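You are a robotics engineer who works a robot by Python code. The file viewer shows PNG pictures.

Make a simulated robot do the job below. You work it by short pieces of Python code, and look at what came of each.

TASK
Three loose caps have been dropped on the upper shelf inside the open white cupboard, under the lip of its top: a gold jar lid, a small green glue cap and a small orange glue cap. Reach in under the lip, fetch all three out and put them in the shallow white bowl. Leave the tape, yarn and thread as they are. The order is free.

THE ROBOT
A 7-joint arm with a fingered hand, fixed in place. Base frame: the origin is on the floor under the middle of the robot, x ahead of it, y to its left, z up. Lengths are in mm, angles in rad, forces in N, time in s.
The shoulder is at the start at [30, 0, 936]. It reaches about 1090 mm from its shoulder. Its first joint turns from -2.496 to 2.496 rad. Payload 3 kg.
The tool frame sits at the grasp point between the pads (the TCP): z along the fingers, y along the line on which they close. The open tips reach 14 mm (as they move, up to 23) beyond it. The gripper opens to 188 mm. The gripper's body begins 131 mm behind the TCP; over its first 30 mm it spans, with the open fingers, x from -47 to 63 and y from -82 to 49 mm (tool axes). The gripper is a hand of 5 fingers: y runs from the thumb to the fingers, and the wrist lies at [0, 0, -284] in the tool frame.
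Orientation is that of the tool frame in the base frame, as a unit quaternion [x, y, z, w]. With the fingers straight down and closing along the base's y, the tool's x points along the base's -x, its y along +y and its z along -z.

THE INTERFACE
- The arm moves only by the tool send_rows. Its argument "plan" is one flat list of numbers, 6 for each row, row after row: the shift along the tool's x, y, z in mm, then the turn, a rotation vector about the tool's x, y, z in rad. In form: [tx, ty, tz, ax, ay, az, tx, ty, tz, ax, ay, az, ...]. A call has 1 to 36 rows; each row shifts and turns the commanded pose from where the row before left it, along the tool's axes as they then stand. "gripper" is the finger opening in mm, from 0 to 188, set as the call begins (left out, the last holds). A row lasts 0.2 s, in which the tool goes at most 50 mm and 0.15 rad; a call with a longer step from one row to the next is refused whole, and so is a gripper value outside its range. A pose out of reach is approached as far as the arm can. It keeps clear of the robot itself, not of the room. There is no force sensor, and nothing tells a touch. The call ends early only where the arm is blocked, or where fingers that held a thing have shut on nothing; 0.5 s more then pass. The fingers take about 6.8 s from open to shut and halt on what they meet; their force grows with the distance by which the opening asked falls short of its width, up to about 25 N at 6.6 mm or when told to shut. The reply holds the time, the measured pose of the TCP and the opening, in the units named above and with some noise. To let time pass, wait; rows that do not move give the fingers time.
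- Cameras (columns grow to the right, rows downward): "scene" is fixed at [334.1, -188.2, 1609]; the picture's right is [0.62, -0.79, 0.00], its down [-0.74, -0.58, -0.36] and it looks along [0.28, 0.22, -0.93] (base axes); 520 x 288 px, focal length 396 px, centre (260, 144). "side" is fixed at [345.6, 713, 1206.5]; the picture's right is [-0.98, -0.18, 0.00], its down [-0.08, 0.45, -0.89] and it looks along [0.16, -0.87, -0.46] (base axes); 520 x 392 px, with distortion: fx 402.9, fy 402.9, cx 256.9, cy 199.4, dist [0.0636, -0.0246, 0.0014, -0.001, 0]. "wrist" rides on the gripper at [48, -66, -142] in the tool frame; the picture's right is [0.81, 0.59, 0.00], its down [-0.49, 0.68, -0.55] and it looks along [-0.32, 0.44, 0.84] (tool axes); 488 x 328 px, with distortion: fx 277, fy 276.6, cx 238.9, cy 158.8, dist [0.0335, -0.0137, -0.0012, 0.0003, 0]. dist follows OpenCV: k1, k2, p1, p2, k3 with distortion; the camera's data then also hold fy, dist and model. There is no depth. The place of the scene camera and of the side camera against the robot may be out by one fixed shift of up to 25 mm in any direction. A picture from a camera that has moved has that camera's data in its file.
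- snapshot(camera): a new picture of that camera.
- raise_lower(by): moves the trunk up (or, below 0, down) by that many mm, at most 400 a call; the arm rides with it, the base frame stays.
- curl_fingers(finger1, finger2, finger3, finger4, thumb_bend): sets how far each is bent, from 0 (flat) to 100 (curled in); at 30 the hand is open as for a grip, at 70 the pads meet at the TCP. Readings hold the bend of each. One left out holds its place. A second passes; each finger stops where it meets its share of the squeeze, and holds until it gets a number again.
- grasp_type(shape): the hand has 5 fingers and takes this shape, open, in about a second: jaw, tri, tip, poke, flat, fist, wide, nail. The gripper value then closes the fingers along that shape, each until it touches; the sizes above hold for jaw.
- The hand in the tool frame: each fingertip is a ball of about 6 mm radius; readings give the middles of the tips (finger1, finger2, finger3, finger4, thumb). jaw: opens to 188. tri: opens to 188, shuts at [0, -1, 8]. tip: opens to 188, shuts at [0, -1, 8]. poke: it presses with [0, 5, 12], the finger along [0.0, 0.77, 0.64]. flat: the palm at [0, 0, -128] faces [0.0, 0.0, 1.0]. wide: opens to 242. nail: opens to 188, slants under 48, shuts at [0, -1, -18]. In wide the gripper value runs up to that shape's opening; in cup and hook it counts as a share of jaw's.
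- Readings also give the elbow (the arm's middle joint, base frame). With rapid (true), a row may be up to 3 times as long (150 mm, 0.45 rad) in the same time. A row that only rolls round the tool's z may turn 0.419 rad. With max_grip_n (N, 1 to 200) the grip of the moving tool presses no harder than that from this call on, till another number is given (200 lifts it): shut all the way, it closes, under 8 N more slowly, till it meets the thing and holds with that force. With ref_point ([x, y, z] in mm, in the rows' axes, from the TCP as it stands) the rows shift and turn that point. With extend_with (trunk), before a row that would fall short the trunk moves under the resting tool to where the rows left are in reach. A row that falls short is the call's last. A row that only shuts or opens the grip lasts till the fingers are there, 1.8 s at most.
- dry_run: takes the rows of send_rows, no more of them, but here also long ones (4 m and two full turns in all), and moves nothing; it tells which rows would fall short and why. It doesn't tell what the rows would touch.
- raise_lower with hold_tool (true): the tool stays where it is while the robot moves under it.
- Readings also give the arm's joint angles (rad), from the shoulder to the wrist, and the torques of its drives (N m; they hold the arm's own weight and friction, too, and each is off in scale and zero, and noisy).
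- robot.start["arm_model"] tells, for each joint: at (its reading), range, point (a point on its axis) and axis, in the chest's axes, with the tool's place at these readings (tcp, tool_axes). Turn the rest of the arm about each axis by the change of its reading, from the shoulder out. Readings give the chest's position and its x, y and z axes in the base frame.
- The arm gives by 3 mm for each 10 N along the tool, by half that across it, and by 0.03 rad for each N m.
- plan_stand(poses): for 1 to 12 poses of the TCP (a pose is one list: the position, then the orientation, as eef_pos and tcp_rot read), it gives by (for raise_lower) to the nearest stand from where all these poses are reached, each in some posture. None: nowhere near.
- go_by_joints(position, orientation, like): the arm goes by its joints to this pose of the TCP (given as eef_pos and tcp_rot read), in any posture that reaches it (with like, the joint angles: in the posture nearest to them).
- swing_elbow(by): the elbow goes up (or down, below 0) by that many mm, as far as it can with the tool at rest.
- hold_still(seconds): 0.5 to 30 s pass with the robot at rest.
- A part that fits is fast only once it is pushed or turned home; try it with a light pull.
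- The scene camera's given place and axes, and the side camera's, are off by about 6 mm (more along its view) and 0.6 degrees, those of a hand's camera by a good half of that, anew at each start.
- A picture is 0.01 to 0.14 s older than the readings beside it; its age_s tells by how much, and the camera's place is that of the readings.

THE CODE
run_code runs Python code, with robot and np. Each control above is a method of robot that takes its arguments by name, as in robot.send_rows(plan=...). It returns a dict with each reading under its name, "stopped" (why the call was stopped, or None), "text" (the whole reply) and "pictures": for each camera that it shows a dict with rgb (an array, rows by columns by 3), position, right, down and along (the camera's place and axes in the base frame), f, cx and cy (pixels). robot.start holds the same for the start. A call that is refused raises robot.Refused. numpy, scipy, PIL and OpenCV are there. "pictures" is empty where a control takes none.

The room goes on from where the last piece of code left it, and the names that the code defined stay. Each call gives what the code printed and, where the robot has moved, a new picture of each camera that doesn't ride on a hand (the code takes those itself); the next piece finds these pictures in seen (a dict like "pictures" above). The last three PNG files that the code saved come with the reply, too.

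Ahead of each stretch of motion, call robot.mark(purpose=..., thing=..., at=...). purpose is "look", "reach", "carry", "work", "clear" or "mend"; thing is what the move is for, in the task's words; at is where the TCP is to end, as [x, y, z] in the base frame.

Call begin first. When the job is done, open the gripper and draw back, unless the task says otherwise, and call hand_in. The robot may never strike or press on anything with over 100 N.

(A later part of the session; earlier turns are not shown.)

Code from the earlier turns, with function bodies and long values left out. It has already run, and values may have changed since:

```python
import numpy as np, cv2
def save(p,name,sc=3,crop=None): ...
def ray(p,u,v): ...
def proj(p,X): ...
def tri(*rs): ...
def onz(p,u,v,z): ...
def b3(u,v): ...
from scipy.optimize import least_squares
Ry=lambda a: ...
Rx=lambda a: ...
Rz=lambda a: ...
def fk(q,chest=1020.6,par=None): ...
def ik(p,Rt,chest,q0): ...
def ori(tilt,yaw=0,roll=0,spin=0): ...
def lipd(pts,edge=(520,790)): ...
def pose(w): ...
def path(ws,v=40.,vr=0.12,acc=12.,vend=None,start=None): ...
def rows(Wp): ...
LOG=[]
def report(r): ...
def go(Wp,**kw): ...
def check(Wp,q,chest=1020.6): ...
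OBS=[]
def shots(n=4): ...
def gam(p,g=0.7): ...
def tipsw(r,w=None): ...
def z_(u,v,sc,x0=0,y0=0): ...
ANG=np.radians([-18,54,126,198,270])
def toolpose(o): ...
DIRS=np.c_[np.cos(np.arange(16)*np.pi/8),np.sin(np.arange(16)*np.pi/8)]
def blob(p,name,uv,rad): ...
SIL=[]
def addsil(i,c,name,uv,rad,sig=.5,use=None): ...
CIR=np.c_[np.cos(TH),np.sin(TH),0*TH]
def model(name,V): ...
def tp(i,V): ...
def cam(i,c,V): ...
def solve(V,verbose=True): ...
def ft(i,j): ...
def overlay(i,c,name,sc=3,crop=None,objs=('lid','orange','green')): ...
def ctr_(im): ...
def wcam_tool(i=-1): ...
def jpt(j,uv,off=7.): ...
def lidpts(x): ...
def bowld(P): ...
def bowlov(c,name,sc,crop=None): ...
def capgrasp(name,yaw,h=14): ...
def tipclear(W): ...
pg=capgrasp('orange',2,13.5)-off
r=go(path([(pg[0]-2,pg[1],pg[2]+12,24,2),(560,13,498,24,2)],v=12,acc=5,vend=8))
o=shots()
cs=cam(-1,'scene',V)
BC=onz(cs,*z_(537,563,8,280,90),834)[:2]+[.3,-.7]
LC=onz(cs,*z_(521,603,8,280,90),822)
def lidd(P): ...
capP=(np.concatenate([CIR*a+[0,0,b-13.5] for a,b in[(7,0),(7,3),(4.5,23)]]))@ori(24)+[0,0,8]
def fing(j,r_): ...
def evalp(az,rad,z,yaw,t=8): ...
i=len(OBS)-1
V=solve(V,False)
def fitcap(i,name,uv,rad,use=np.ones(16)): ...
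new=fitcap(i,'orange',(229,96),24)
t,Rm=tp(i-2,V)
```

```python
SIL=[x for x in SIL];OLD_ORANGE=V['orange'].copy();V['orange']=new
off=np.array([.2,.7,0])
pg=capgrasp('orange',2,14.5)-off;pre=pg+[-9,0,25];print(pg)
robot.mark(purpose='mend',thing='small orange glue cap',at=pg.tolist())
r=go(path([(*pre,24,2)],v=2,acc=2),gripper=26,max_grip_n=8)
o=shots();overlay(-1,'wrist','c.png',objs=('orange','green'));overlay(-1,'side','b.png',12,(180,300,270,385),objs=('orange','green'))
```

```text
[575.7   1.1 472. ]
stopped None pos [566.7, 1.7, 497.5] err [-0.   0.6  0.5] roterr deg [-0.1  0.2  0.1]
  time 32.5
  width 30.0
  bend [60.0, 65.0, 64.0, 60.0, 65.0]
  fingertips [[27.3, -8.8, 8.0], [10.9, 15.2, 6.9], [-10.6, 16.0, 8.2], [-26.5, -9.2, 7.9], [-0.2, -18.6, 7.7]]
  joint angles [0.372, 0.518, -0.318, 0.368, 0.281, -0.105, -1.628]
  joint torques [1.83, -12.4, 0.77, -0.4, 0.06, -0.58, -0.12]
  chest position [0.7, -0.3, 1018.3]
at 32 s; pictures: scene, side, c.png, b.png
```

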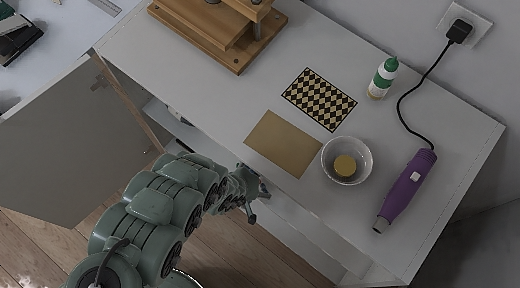

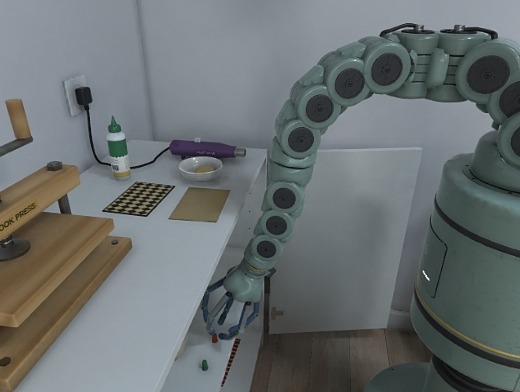

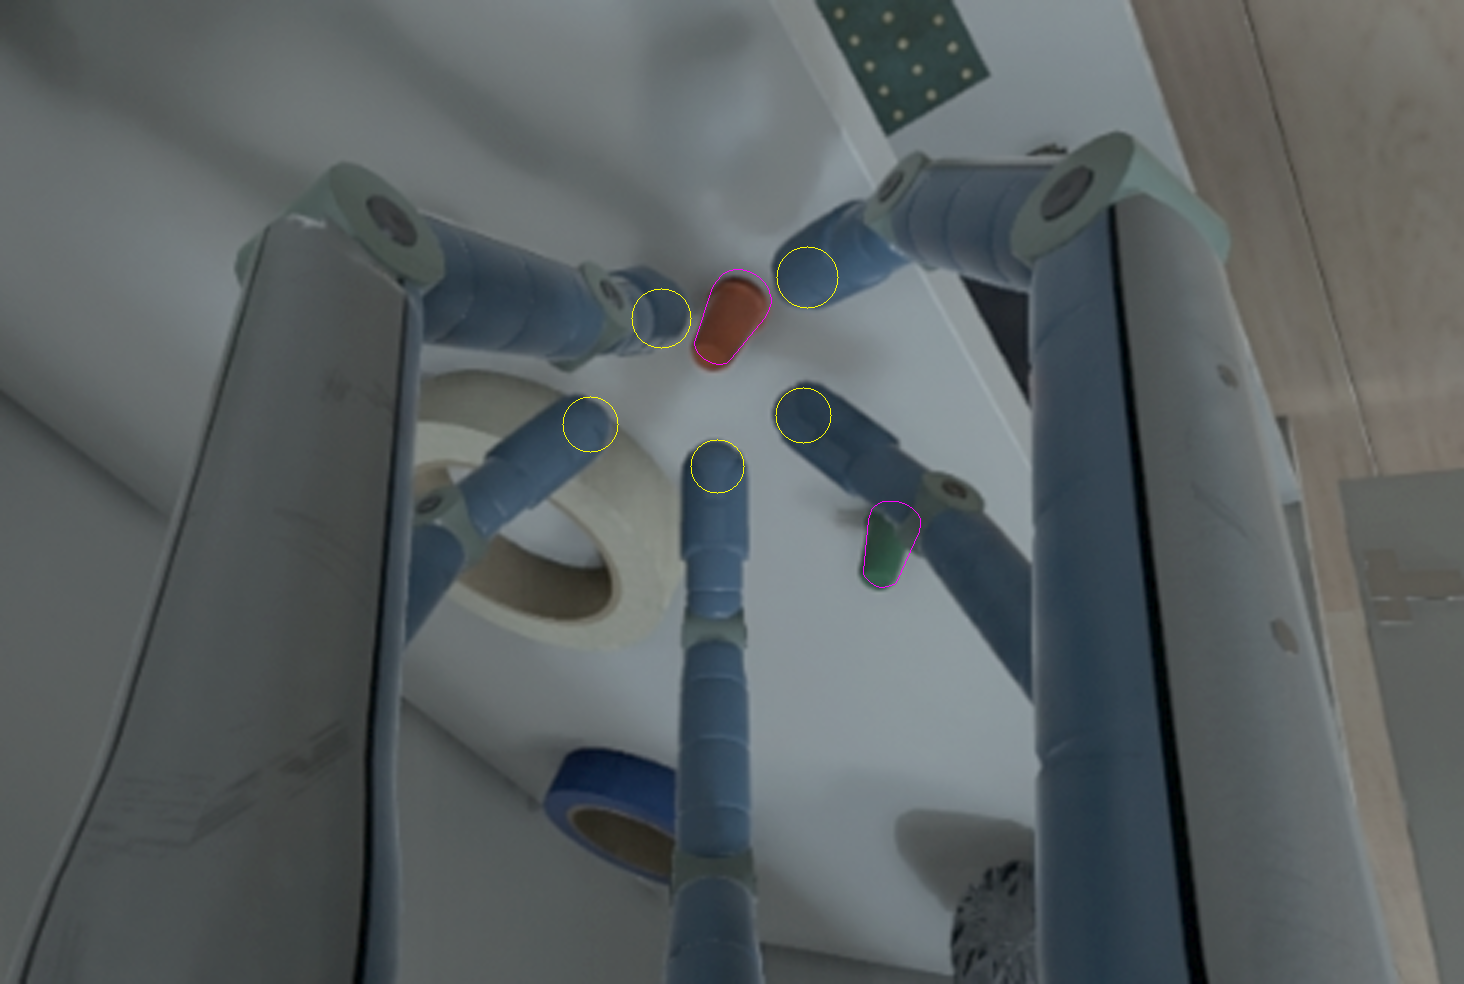

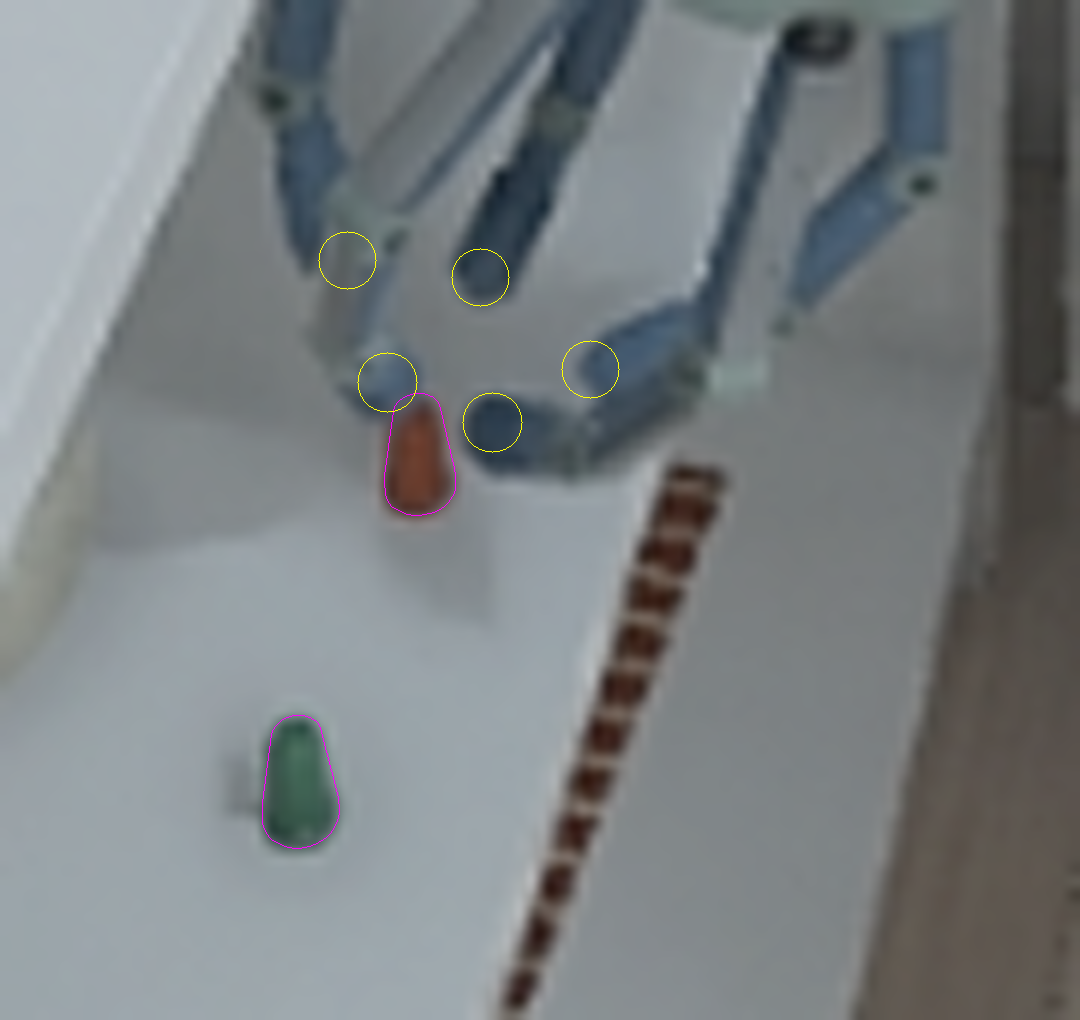

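```python
i=len(OBS)-1
n2=fitcap(i,'orange',(243,107),24);V['orange']=.75*n2+.25*new
off=np.array([0.1,.55,.2])
pg=capgrasp('orange',2,14.3)-off;print(pg)
robot.mark(purpose='mend',thing='small orange glue cap',at=pg.tolist())
r=go(path([(pg[0]-2,pg[1],pg[2]+12,24,2),(*pg,24,2)],v=8,acc=5,vend=2.5))
o=shots();overlay(-1,'wrist','c.png',8,(170,50,320,190),objs=('orange','green'));overlay(-1,'side','b.png',12,(180,300,270,385),objs=('orange','green'))
print(tipsw(r))
i=len(OBS)-1;n3=fitcap(i,'orange',(241,123),26);t,Rm=tp(i,V);print('cap in hand',Rm.T@(np.r_[n3,V['zs']+14.3]-t))
```

```text
[581.    3.5] 0.9575478516345584
[577.3   2.5 471.6]
stopped None pos [577.4, 1.6, 471.7] err [ 0.1 -0.9  0.1] roterr deg [-0.1  0.2  0.1]
  time 34.0
  width 27.3
  bend [64.0, 64.0, 65.0, 65.0, 64.0]
  fingertips [[18.1, -5.6, 7.5], [10.7, 15.7, 8.2], [-11.3, 15.5, 7.5], [-17.9, -5.5, 7.1], [0.6, -18.9, 7.0]]
  joint angles [0.293, 0.552, -0.227, 0.34, 0.297, -0.098, -1.759]
  joint torques [2.08, -13.84, 0.03, -0.57, -0.06, -0.53, -0.09]
  chest position [0.7, -0.3, 1018.3]
[[564.1  -4.5 457.5]
 [570.3  17.  459.9]
 [590.2  17.6 469.4]
 [596.8  -3.2 472.4]
 [580.4 -17.2 465.1]]
[580.5   2.3] 1.5686979291382386
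cap in hand [-0.   0.6  7.6]
at 34 s; pictures: scene, side, c.png, b.png
```

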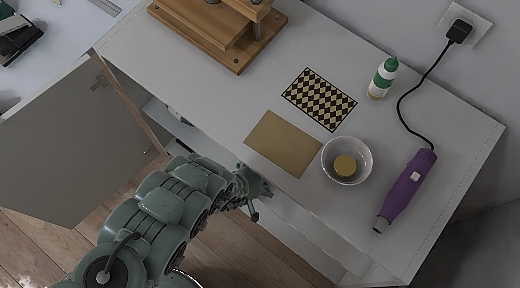

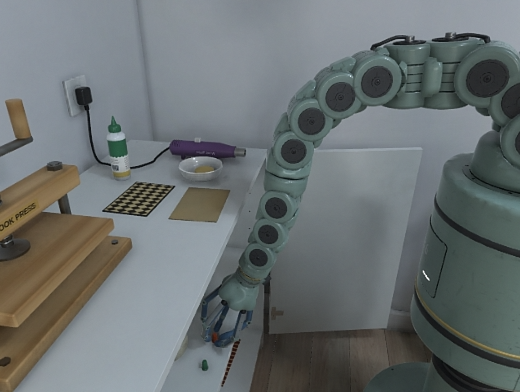

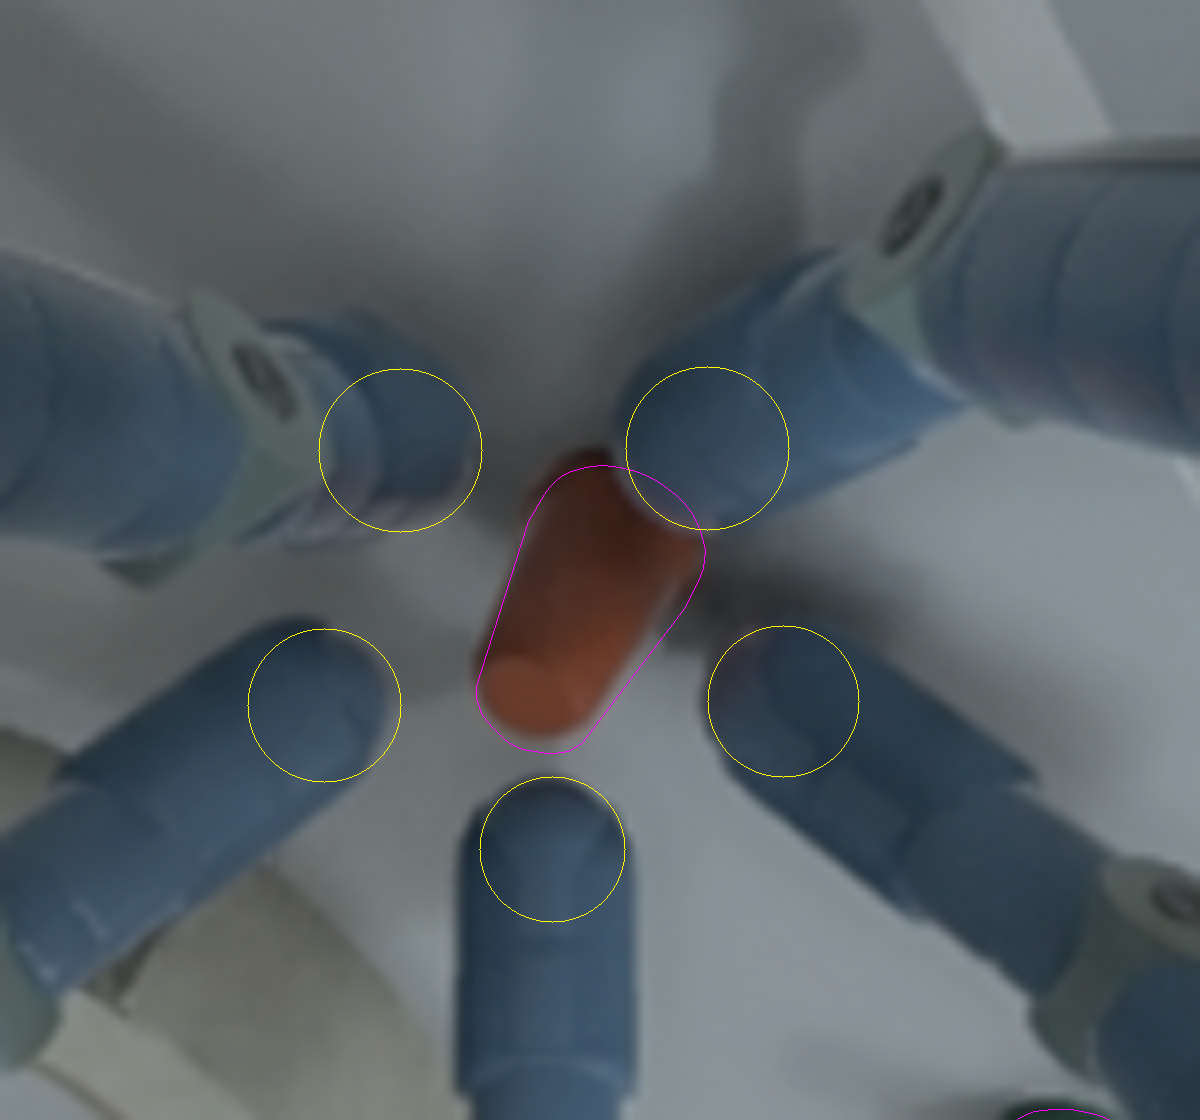

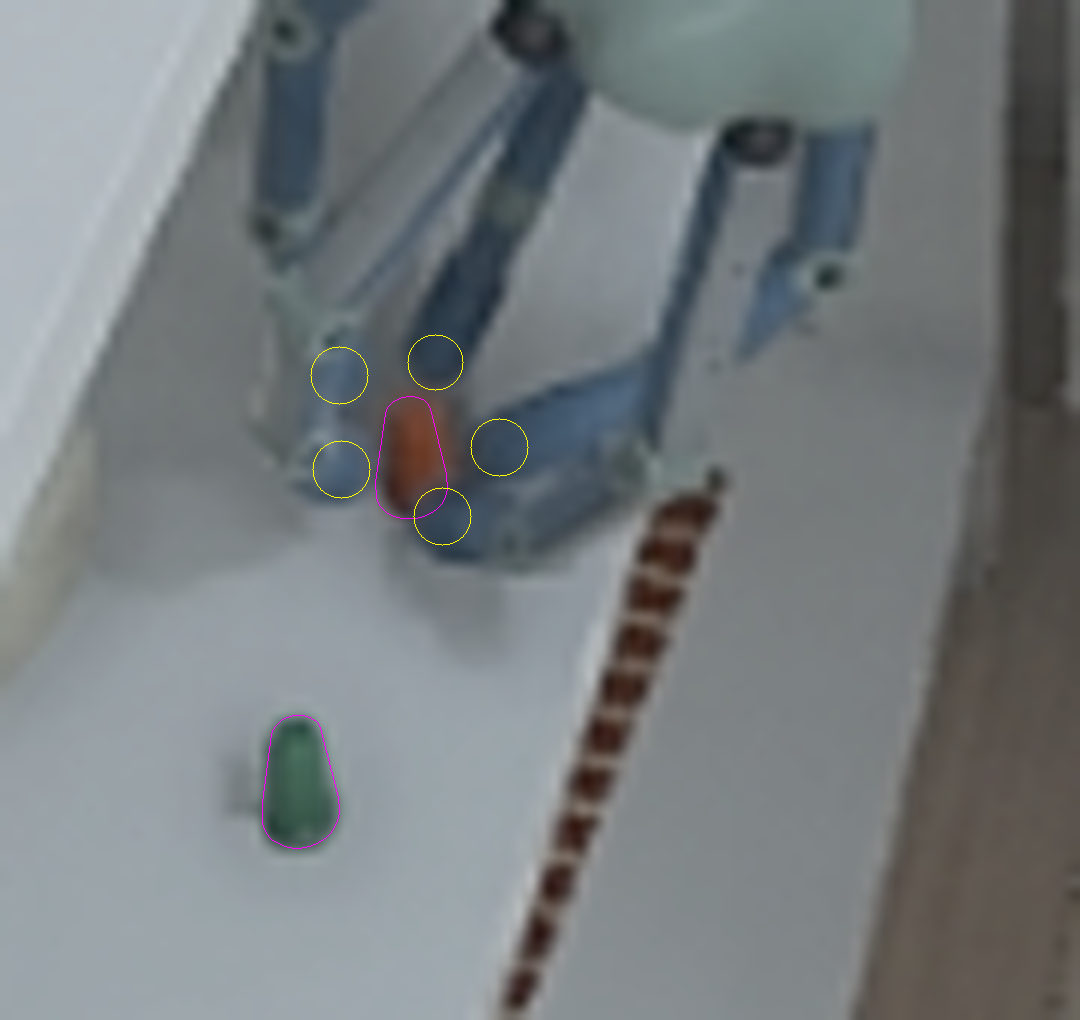

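```python
r=robot.send_rows(plan=[0]*6,gripper=4,max_grip_n=6);LOG.append(r);report(r);print(r['text'])
o=shots();overlay(-1,'wrist','c.png',8,(170,50,320,190),objs=('orange',))
print([round(np.hypot(*t[:2]),1) for t in r['fingertips']])
```

```text
stopped None pos [577.4, 1.9, 472.2] err [ 0.1 -0.6  0.6] roterr deg [-0.1  0.2  0.1]
  time 35.5
  width 9.8
  bend [68.0, 68.0, 68.0, 68.0, 68.0]
  fingertips [[9.3, -2.7, 7.1], [6.5, 7.9, 7.5], [-5.7, 8.0, 7.1], [-10.1, -2.3, 8.0], [-0.3, -9.8, 6.9]]
  joint angles [0.293, 0.552, -0.227, 0.34, 0.297, -0.098, -1.758]
  joint torques [2.27, -12.69, 0.12, -0.64, -0.01, -0.63, -0.08]
  chest position [0.6, -0.3, 1018.3]
time: 35.5
eef_pos: [577.4, 1.9, 472.2]
tcp_rot: [-0.018, 0.978, 0.003, 0.206]
width: 9.8
shape: jaw
bend: [68.0, 68.0, 68.0, 68.0, 68.0]
fingertips: [[9.3, -2.7, 7.1], [6.5, 7.9, 7.5], [-5.7, 8.0, 7.1], [-10.1, -2.3, 8.0], [-0.3, -9.8, 6.9]]
joint angles: [0.293, 0.552, -0.227, 0.34, 0.297, -0.098, -1.758]
joint torques: [2.27, -12.69, 0.12, -0.64, -0.01, -0.63, -0.08]
elbow: [415.1, -10.1, 962.5]
joints allow a turn about the tool's z of: [6.283, -2.967]
trunk travel left (down, up): [-42.0, 448.0]
chest position: [0.6, -0.3, 1018.3]
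chest axes: [[1.0, 0.0, 0.0001], [0.0, 1.0, 0.0], [-0.0001, 0.0, 1.0]]
[np.float64(9.7), np.float64(10.2), np.float64(9.8), np.float64(10.4), np.float64(9.8)]
at 36 s; pictures: scene, side, c.png
```

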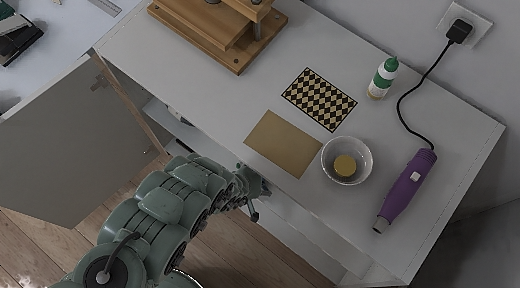

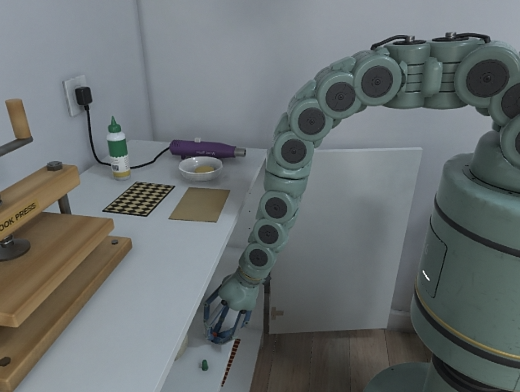

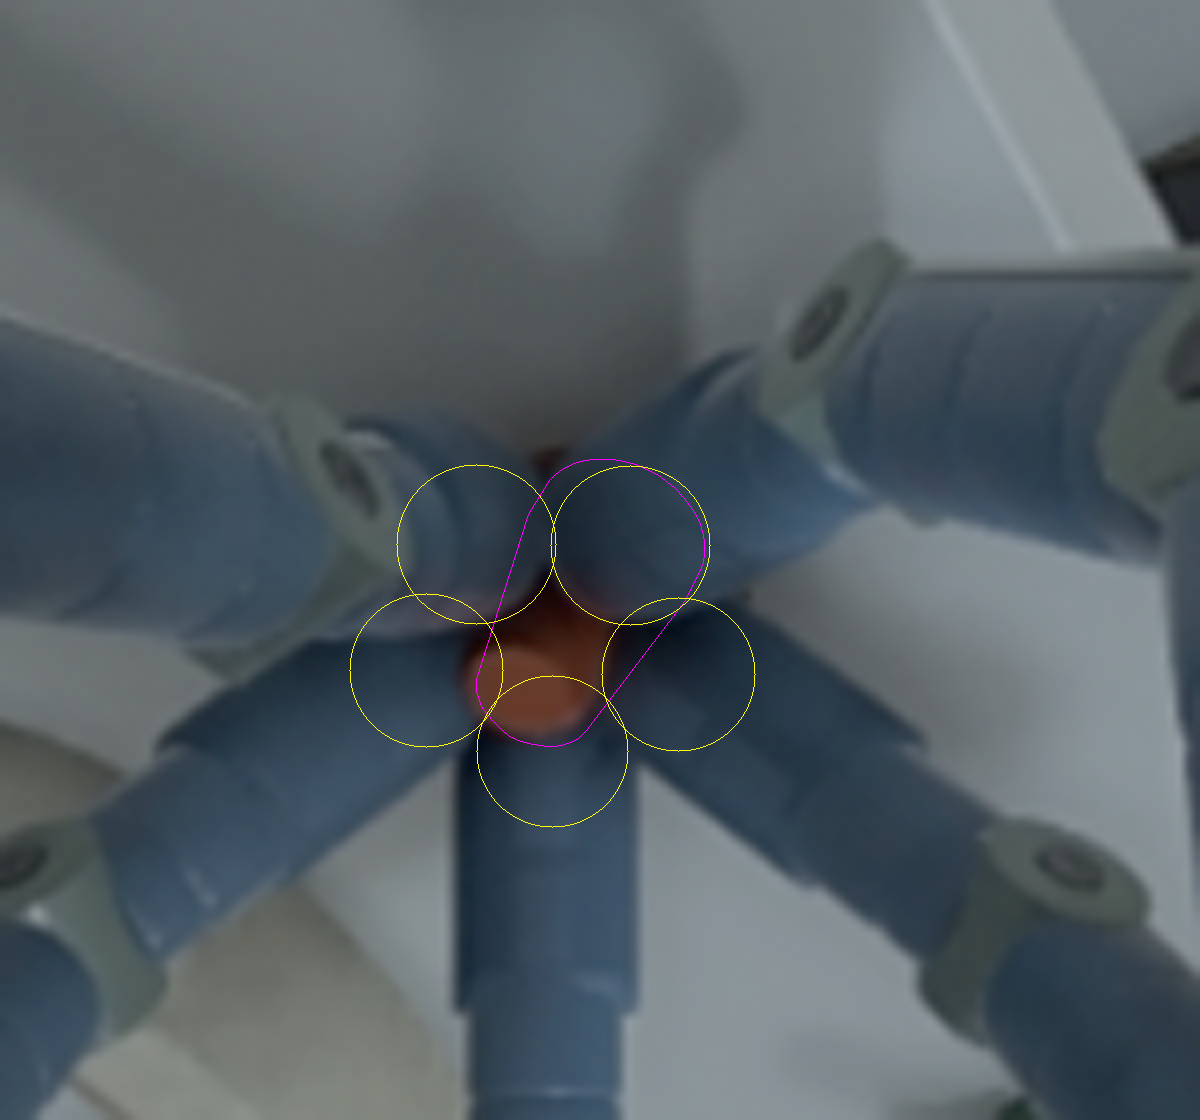

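```python
robot.mark(purpose='carry',thing='small orange glue cap',at=(pg+[-3,0,14]).tolist())
r=go(path([(pg[0]-3,pg[1],pg[2]+14,24,2)],v=6,acc=3,vend=5))
o=shots();overlay(-1,'wrist','c.png',8,(170,50,320,190),objs=('orange',));save(gam(o['side']),'b.png',12,(180,300,270,385))
print([round(np.hypot(*t[:2]),1) for t in r['fingertips']])
```

```text
stopped None pos [575.1, 3.9, 485.1] err [ 0.8  1.4 -0.5] roterr deg [-0.1  0.2  0.1]
  time 36.7
  width 9.7
  bend [68.0, 68.0, 68.0, 68.0, 68.0]
  fingertips [[10.7, -2.4, 8.2], [6.5, 7.9, 7.5], [-5.7, 8.0, 7.1], [-10.1, -2.3, 8.0], [-0.3, -9.8, 6.9]]
  joint angles [0.321, 0.534, -0.262, 0.354, 0.29, -0.099, -1.703]
  joint torques [2.05, -12.33, 0.68, -0.16, -0.08, -0.71, -0.16]
  chest position [0.7, -0.3, 1018.3]
[np.float64(11.0), np.float64(10.2), np.float64(9.8), np.float64(10.4), np.float64(9.8)]
at 37 s; pictures: scene, side, c.png, b.png
```

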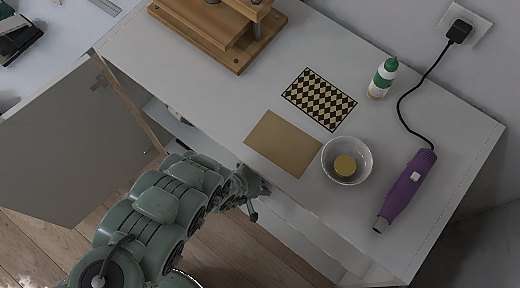

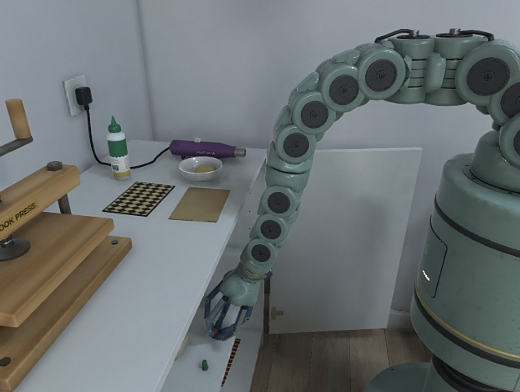

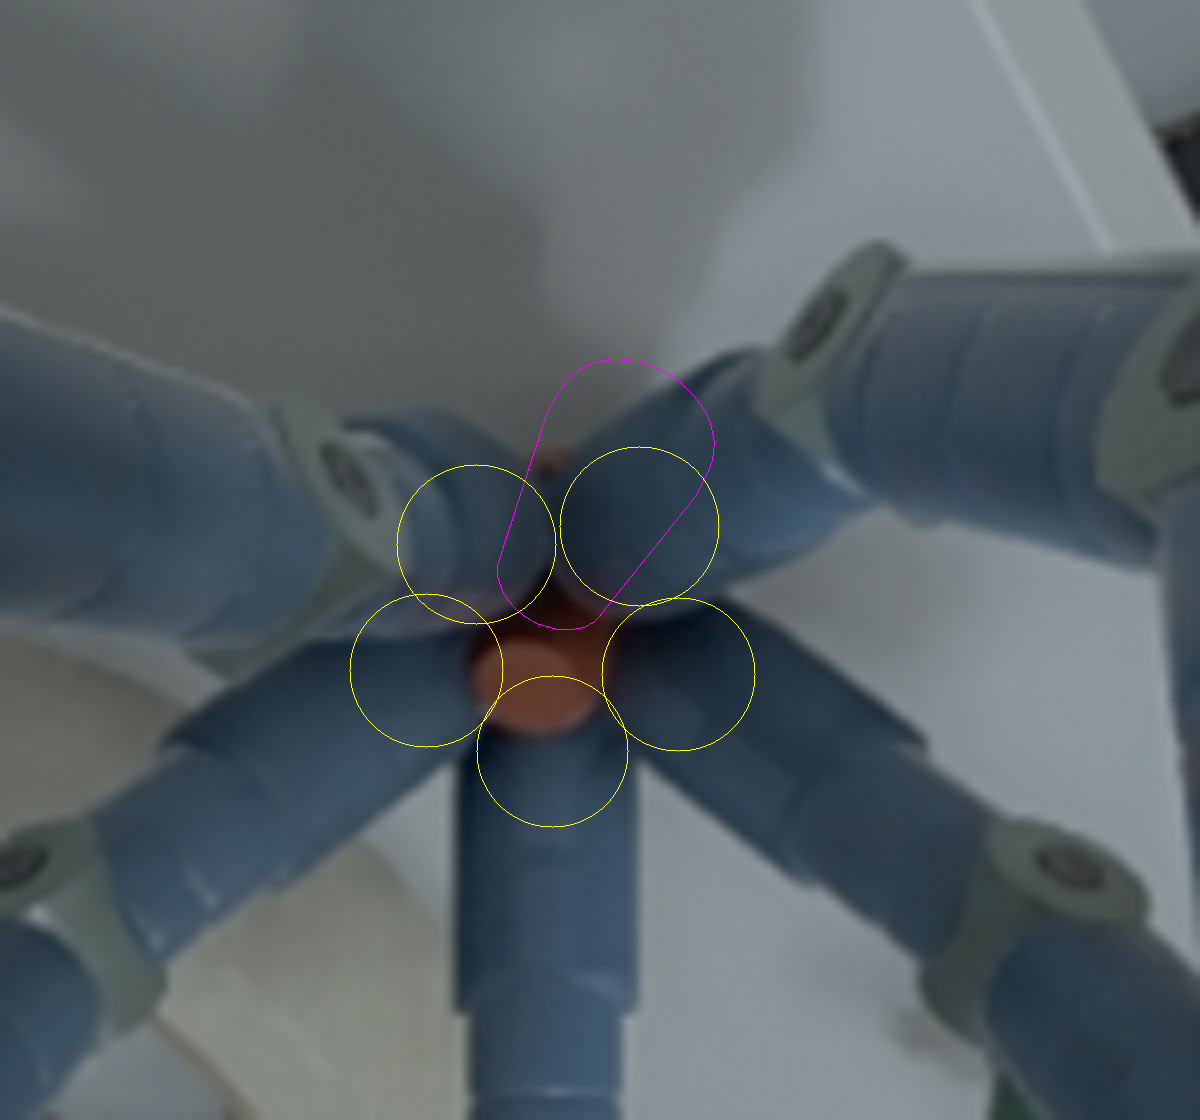

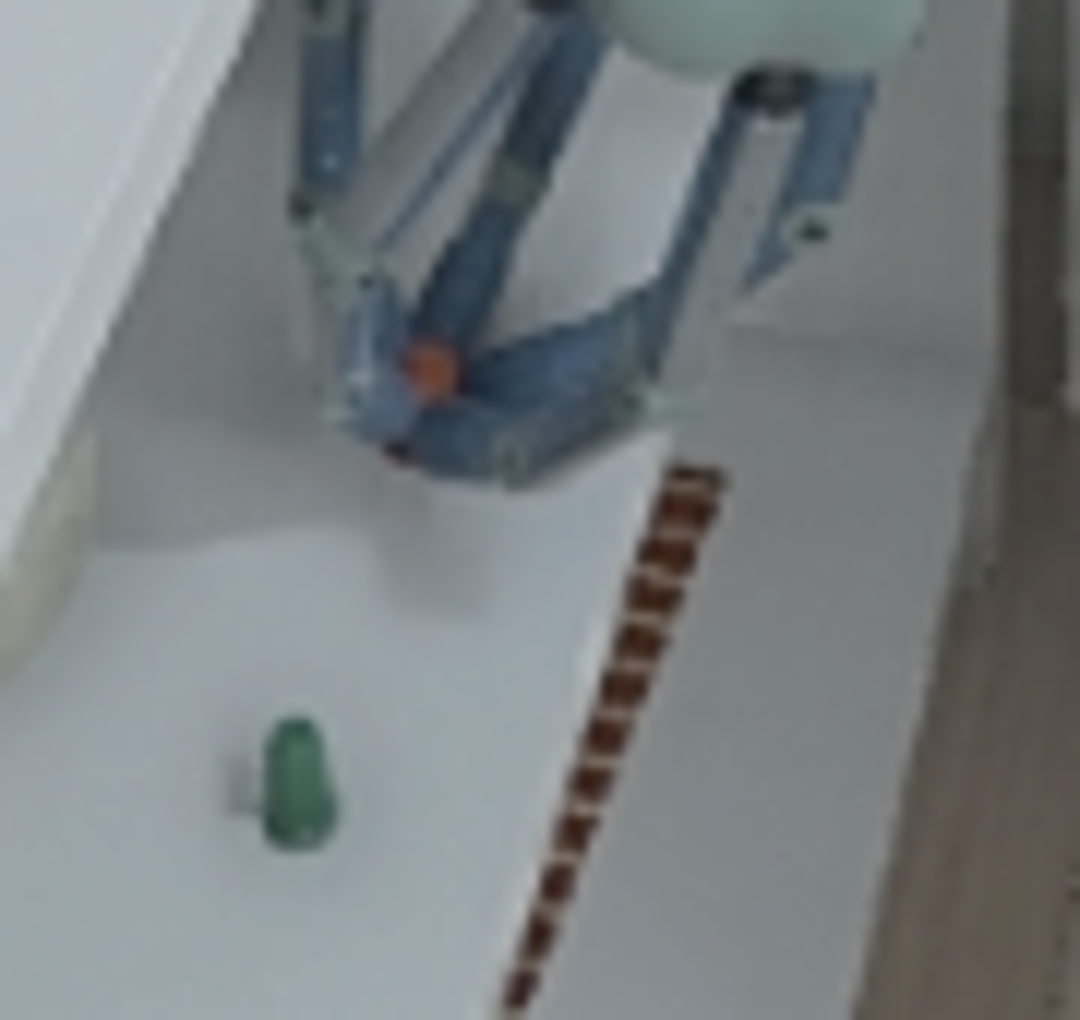

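```python
capP=(np.concatenate([CIR*a+[0,0,b-14.3] for a,b in[(7,0),(7,3),(4.5,23)]]))@ori(22)+[0,0,7.6]
def evalp(az,rad,z,yaw,t):
    Rp=ori(t,yaw);c=np.r_[BC+rad*np.array([np.cos(np.radians(az)),np.sin(np.radians(az))]),z];p=c-Rp@[0,0,7.6]
    F=np.concatenate([fing(j,r_) for j in range(5) for r_ in(10,15)])@Rp.T+p
    return p,np.array([bowld(p+capP@Rp.T),lidd(p+capP@Rp.T),bowld(F)-8,lidd(F)-6.5])
for az,yaw in[(-18,-15),(30,0),(30,10)]:
  for t in(15,22):
    for rad in(26,28):
        for z in(833,836): print(az,yaw,t,rad,z,*evalp(az,rad,z,yaw,t))
HP=np.concatenate([np.concatenate([np.linspace(np.r_[np.cos(a)*r1,np.sin(a)*r1,z1],np.r_[np.cos(a)*r2,np.sin(a)*r2,z2],6) for (r1,z1),(r2,z2) in[((19,8),(42,-20)),((42,-20),(59,-64)),((59,-64),(42,-160)),((42,-160),(36,-290))]]) for a in ANG])
def tipclear(W):
    m=[]
    for a,b in zip(W[:-1],W[1:]):
        for w in np.linspace(a,b,5):
            p,Rm=pose(w);P=p+HP@Rm.T
            m.append((np.hypot(np.maximum(521-P[:,0],0),np.maximum(np.abs(P[:,2]-791)-9,0))).min()-8)
    return min(m)
```

```text
-18 -15 15 26 833 [ 674.1 -188.9  840.3] [ 8.7  0.6  3.1 -0.6]
-18 -15 15 26 836 [ 674.1 -188.9  843.3] [11.2  0.6  4.4  2.4]
-18 -15 15 28 833 [ 676.  -189.5  840.3] [ 7.6  2.6  1.3 -0.6]
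-18 -15 15 28 836 [ 676.  -189.5  843.3] [10.   2.6  2.6  2.4]
-18 -15 22 26 833 [ 673.2 -188.6  840. ] [ 8.4  2.3  4.4 -2.2]
-18 -15 22 26 836 [ 673.2 -188.6  843. ] [10.8  2.3  5.6  0.8]
-18 -15 22 28 833 [ 675.1 -189.2  840. ] [ 7.2  4.2  2.5 -2.2]
-18 -15 22 28 836 [ 675.1 -189.2  843. ] [9.6 4.2 4.  0.8]
30 0 15 26 833 [ 671.8 -168.3  840.3] [ 8.7  1.5  2.4 -0.6]
30 0 15 26 836 [ 671.8 -168.3  843.3] [11.2  1.5  3.9  2.4]
30 0 15 28 833 [ 673.5 -167.3  840.3] [ 7.6  3.5  0.7 -0.6]
30 0 15 28 836 [ 673.5 -167.3  843.3] [10.   3.5  2.3  2.4]
30 0 22 26 833 [ 670.9 -168.3  840. ] [ 8.4  3.   3.4 -2.2]
30 0 22 26 836 [ 670.9 -168.3  843. ] [10.8  3.   4.7  0.8]
30 0 22 28 833 [ 672.6 -167.3  840. ] [ 7.2  5.   1.6 -2.2]
30 0 22 28 836 [ 672.6 -167.3  843. ] [9.6 5.  2.9 0.8]
30 10 15 26 833 [ 671.8 -168.7  840.3] [ 8.7  1.3  3.3 -0.6]
30 10 15 26 836 [ 671.8 -168.7  843.3] [11.2  1.3  4.7  2.4]
30 10 15 28 833 [ 673.6 -167.7  840.3] [ 7.6  3.3  1.6 -0.6]
30 10 15 28 836 [ 673.6 -167.7  843.3] [10.   3.3  3.1  2.4]
30 10 22 26 833 [ 671.  -168.8  840. ] [ 8.4  3.   4.3 -2.2]
30 10 22 26 836 [ 671.  -168.8  843. ] [10.8  3.   5.5  0.8]
30 10 22 28 833 [ 672.7 -167.8  840. ] [ 7.2  5.   2.5 -2.2]
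30 10 22 28 836 [ 672.7 -167.8  843. ] [9.6 5.  3.7 0.8]
at 37 s; pictures: none, as the robot has not moved
```

```python
pp,cl=evalp(-15,27,835,-15,15);print(pp,cl)
W=path([(555,0,510,24,2),(492,-12,590,21,-1),(445,-35,700,17,-5),(438,-60,800,15,-8),(482,-100,865,15,-12),(590,-155,884,15,-15),(pp[0]-10,pp[1]+3,872,15,-15),(pp[0],pp[1],857,15,-15)],v=36,acc=8,vend=7)
print(len(W),tipclear(W));d=robot.dry_run(plan=rows(W))['text'];print(d)
assert tipclear(W)>18 and 'every row is in reach' in d
robot.mark(purpose='carry',thing='small orange glue cap',at=pp.tolist())
r=go(W)
o=shots();bowlov('wrist','c.png',3);bowlov('side','b.png',8,(130,90,280,210));bowlov('scene','a.png',8,(280,90,420,230))
```

```text
[ 675.4 -187.8  842.3] [9.8 1.7 3.2 1.4]
25 29.313590686647792
every row is in reach
fingertips at the last pose, as now bent (base frame): [[668.0, -188.0, 846.0], [674.0, -179.0, 847.0], [685.0, -182.0, 851.0], [686.0, -193.0, 852.0], [675.0, -198.0, 850.0]]
stopped None pos [675.8, -186.5, 856.3] err [ 0.4  1.3 -0.7] roterr deg [0. 0. 0.]
  time 42.0
  width 9.7
  bend [69.0, 69.0, 69.0, 68.0, 68.0]
  fingertips [[9.4, -3.5, 6.5], [6.5, 7.9, 7.5], [-5.7, 8.0, 7.1], [-9.8, -3.1, 7.3], [-0.3, -9.8, 6.9]]
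  joint angles [-0.264, 0.382, 0.368, 0.091, -0.236, 0.426, -1.733]
  joint torques [1.7, -14.2, -2.56, -3.85, 0.03, -0.39, -0.04]
  chest position [0.9, 0.0, 1017.1]
at 42 s; pictures: scene, side, c.png, b.png, a.png
```

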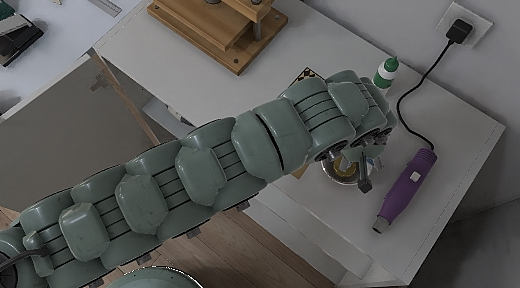

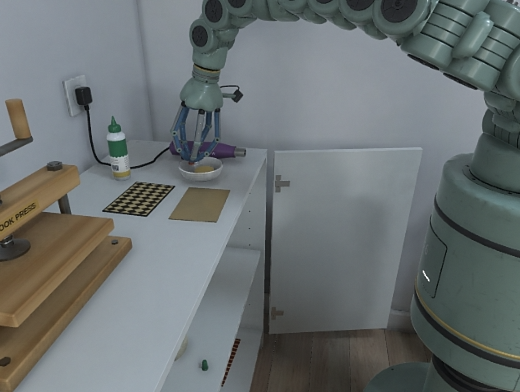

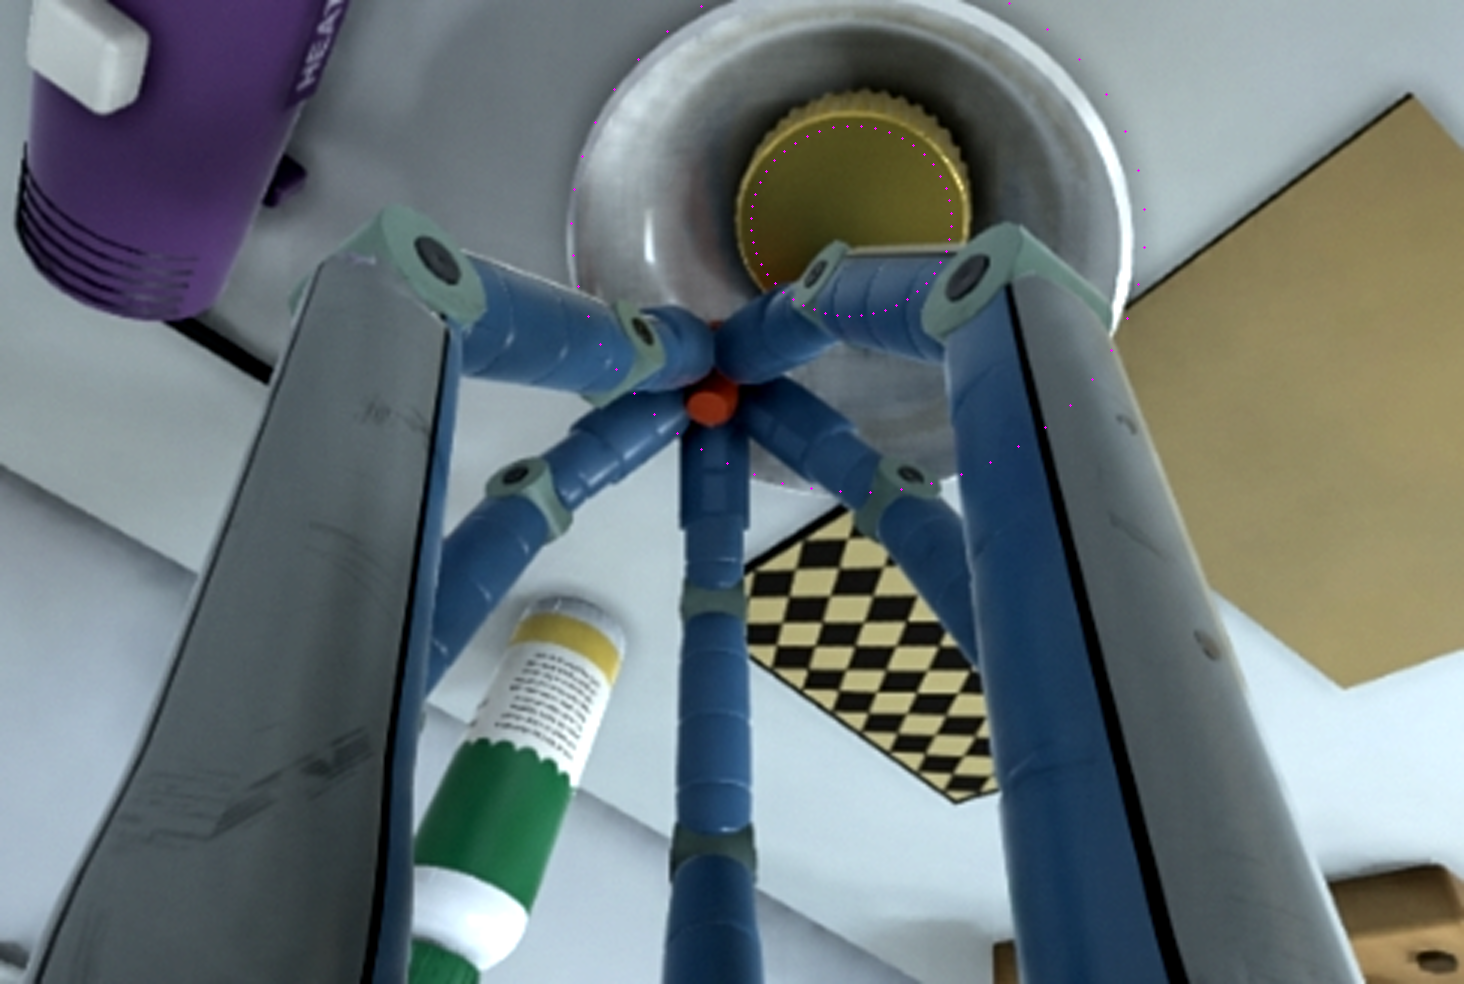

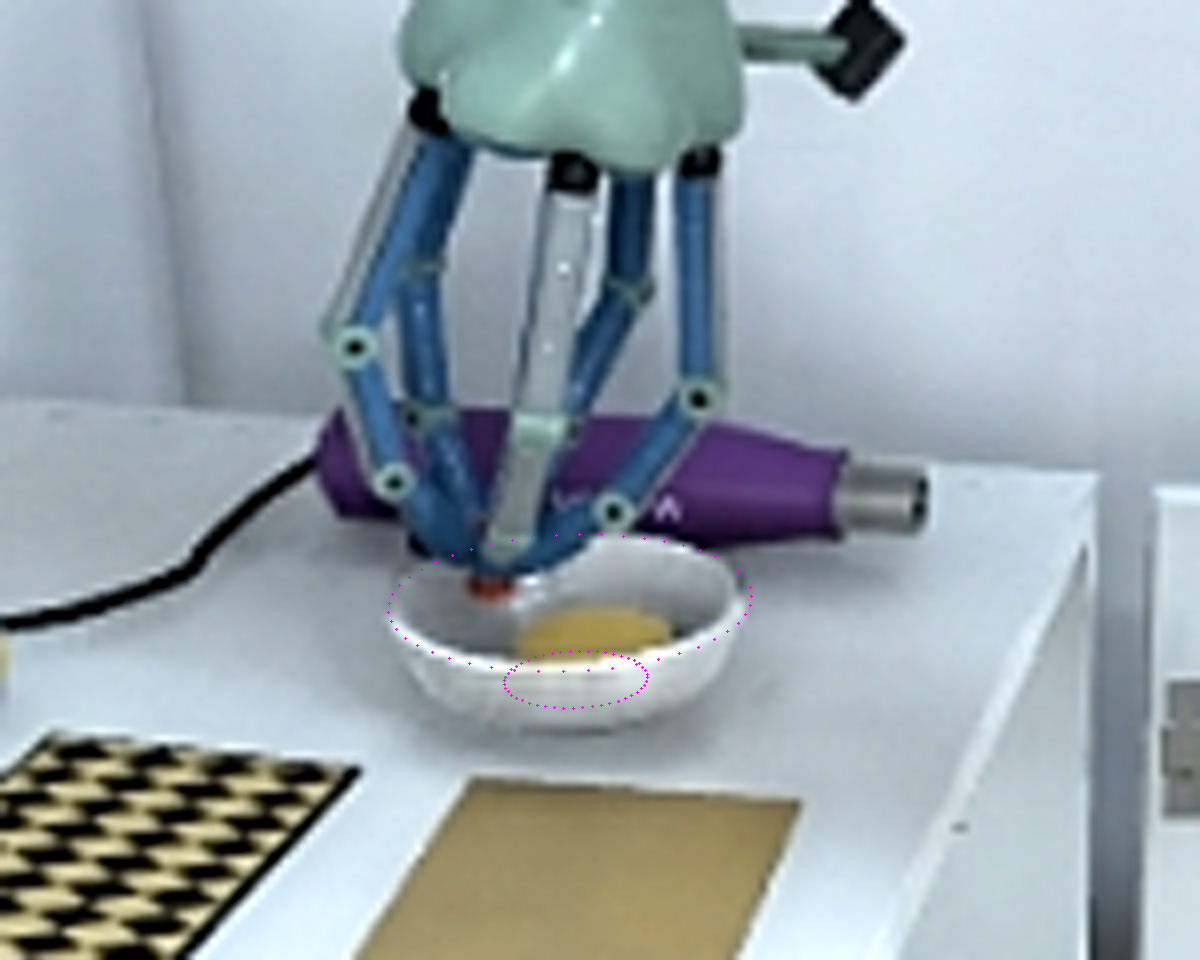

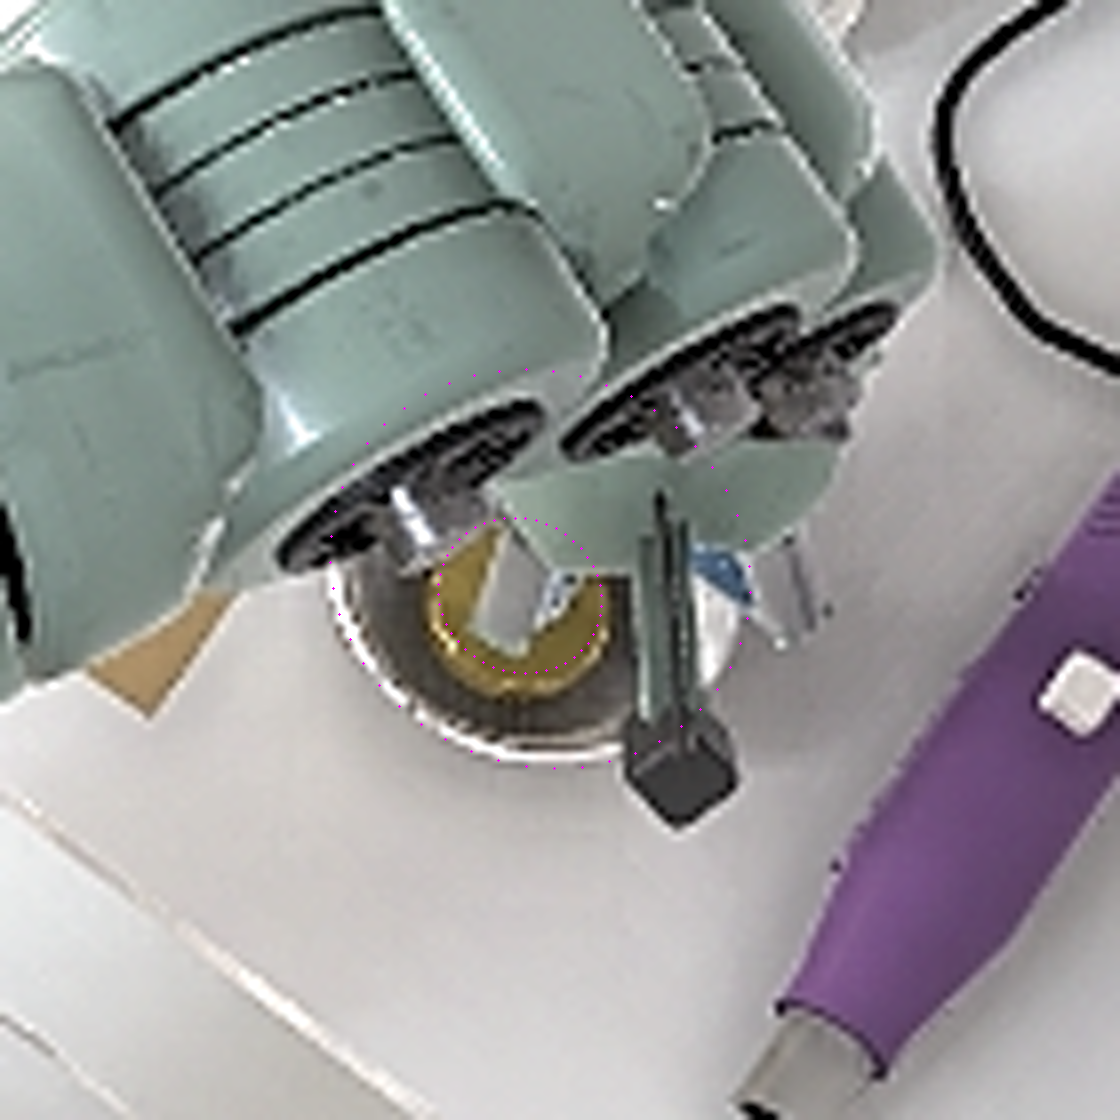

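```python
cw=cam(-1,'wrist',V)
def circ(uvs,z):
    P=np.array([onz(cw,*z_(*uv,3),z) for uv in uvs]);rr=least_squares(lambda x:np.linalg.norm(P[:,:2]-x[:2],axis=1)-x[2],[*BC,40]);return rr.x
lidtop=[(736,215),(850,108),(970,210),(762,148),(940,140),(755,280)]
for z in(818,822,826): print(z,circ(lidtop,z))
b=circ([(567,240),(600,115),(700,15),(990,5),(1085,90),(1133,230),(1118,320),(800,490)],834);print(b)
BC=b[:2];LC=np.r_[circ(lidtop,822)[:2],822]
assert np.linalg.norm(BC-[652,-181])<4
pp,cl=evalp(-15,27,835,-15,15);pp=pp-[.3,.8,0];print(pp,cl)
robot.mark(purpose='carry',thing='small orange glue cap',at=pp.tolist())
r=go(path([(*pp,15,-15)],v=8,acc=6,vend=3))
robot.mark(purpose='clear',thing='small orange glue cap',at=pp.tolist())
r=robot.send_rows(plan=[0]*6,gripper=19);LOG.append(r);report(r)
o=shots();bowlov('wrist','c.png',3);bowlov('side','b.png',8,(130,90,280,210))
```

```text
818 [ 646.8 -183.9   24.1]
822 [ 645.2 -184.9   23.5]
826 [ 643.6 -185.9   22.9]
[ 652.7 -181.6   54.6]
[ 676.6 -188.9  842.3] [9.8 1.6 3.2 1.4]
stopped None pos [677.6, -188.2, 842.4] err [1.  0.7 0.1] roterr deg [-0.  -0.1  0. ]
  time 43.3
  width 10.2
  bend [69.0, 69.0, 69.0, 68.0, 68.0]
  fingertips [[9.9, -2.9, 7.3], [6.5, 7.9, 7.5], [-5.7, 8.0, 7.1], [-9.8, -3.1, 7.3], [-0.3, -9.8, 6.9]]
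  joint angles [-0.257, 0.391, 0.368, 0.096, -0.222, 0.412, -1.738]
  joint torques [1.84, -15.05, -2.21, -3.21, 0.02, -0.42, -0.08]
  chest position [1.0, 0.0, 1017.1]
stopped None pos [677.5, -187.9, 842.3] err [ 0.9  1.  -0. ] roterr deg [-0.  -0.1  0.2]
  time 44.6
  width 19.2
  bend [66.0, 66.0, 66.0, 66.0, 66.0]
  fingertips [[14.7, -5.0, 7.8], [8.3, 12.5, 7.1], [-9.6, 12.5, 6.9], [-14.2, -5.0, 8.8], [0.1, -14.2, 7.1]]
  joint angles [-0.257, 0.391, 0.368, 0.096, -0.222, 0.412, -1.738]
  joint torques [1.96, -14.72, -2.35, -3.16, 0.08, -0.44, -0.11]
  chest position [1.0, 0.0, 1017.1]
at 45 s; pictures: scene, side, c.png, b.png
```

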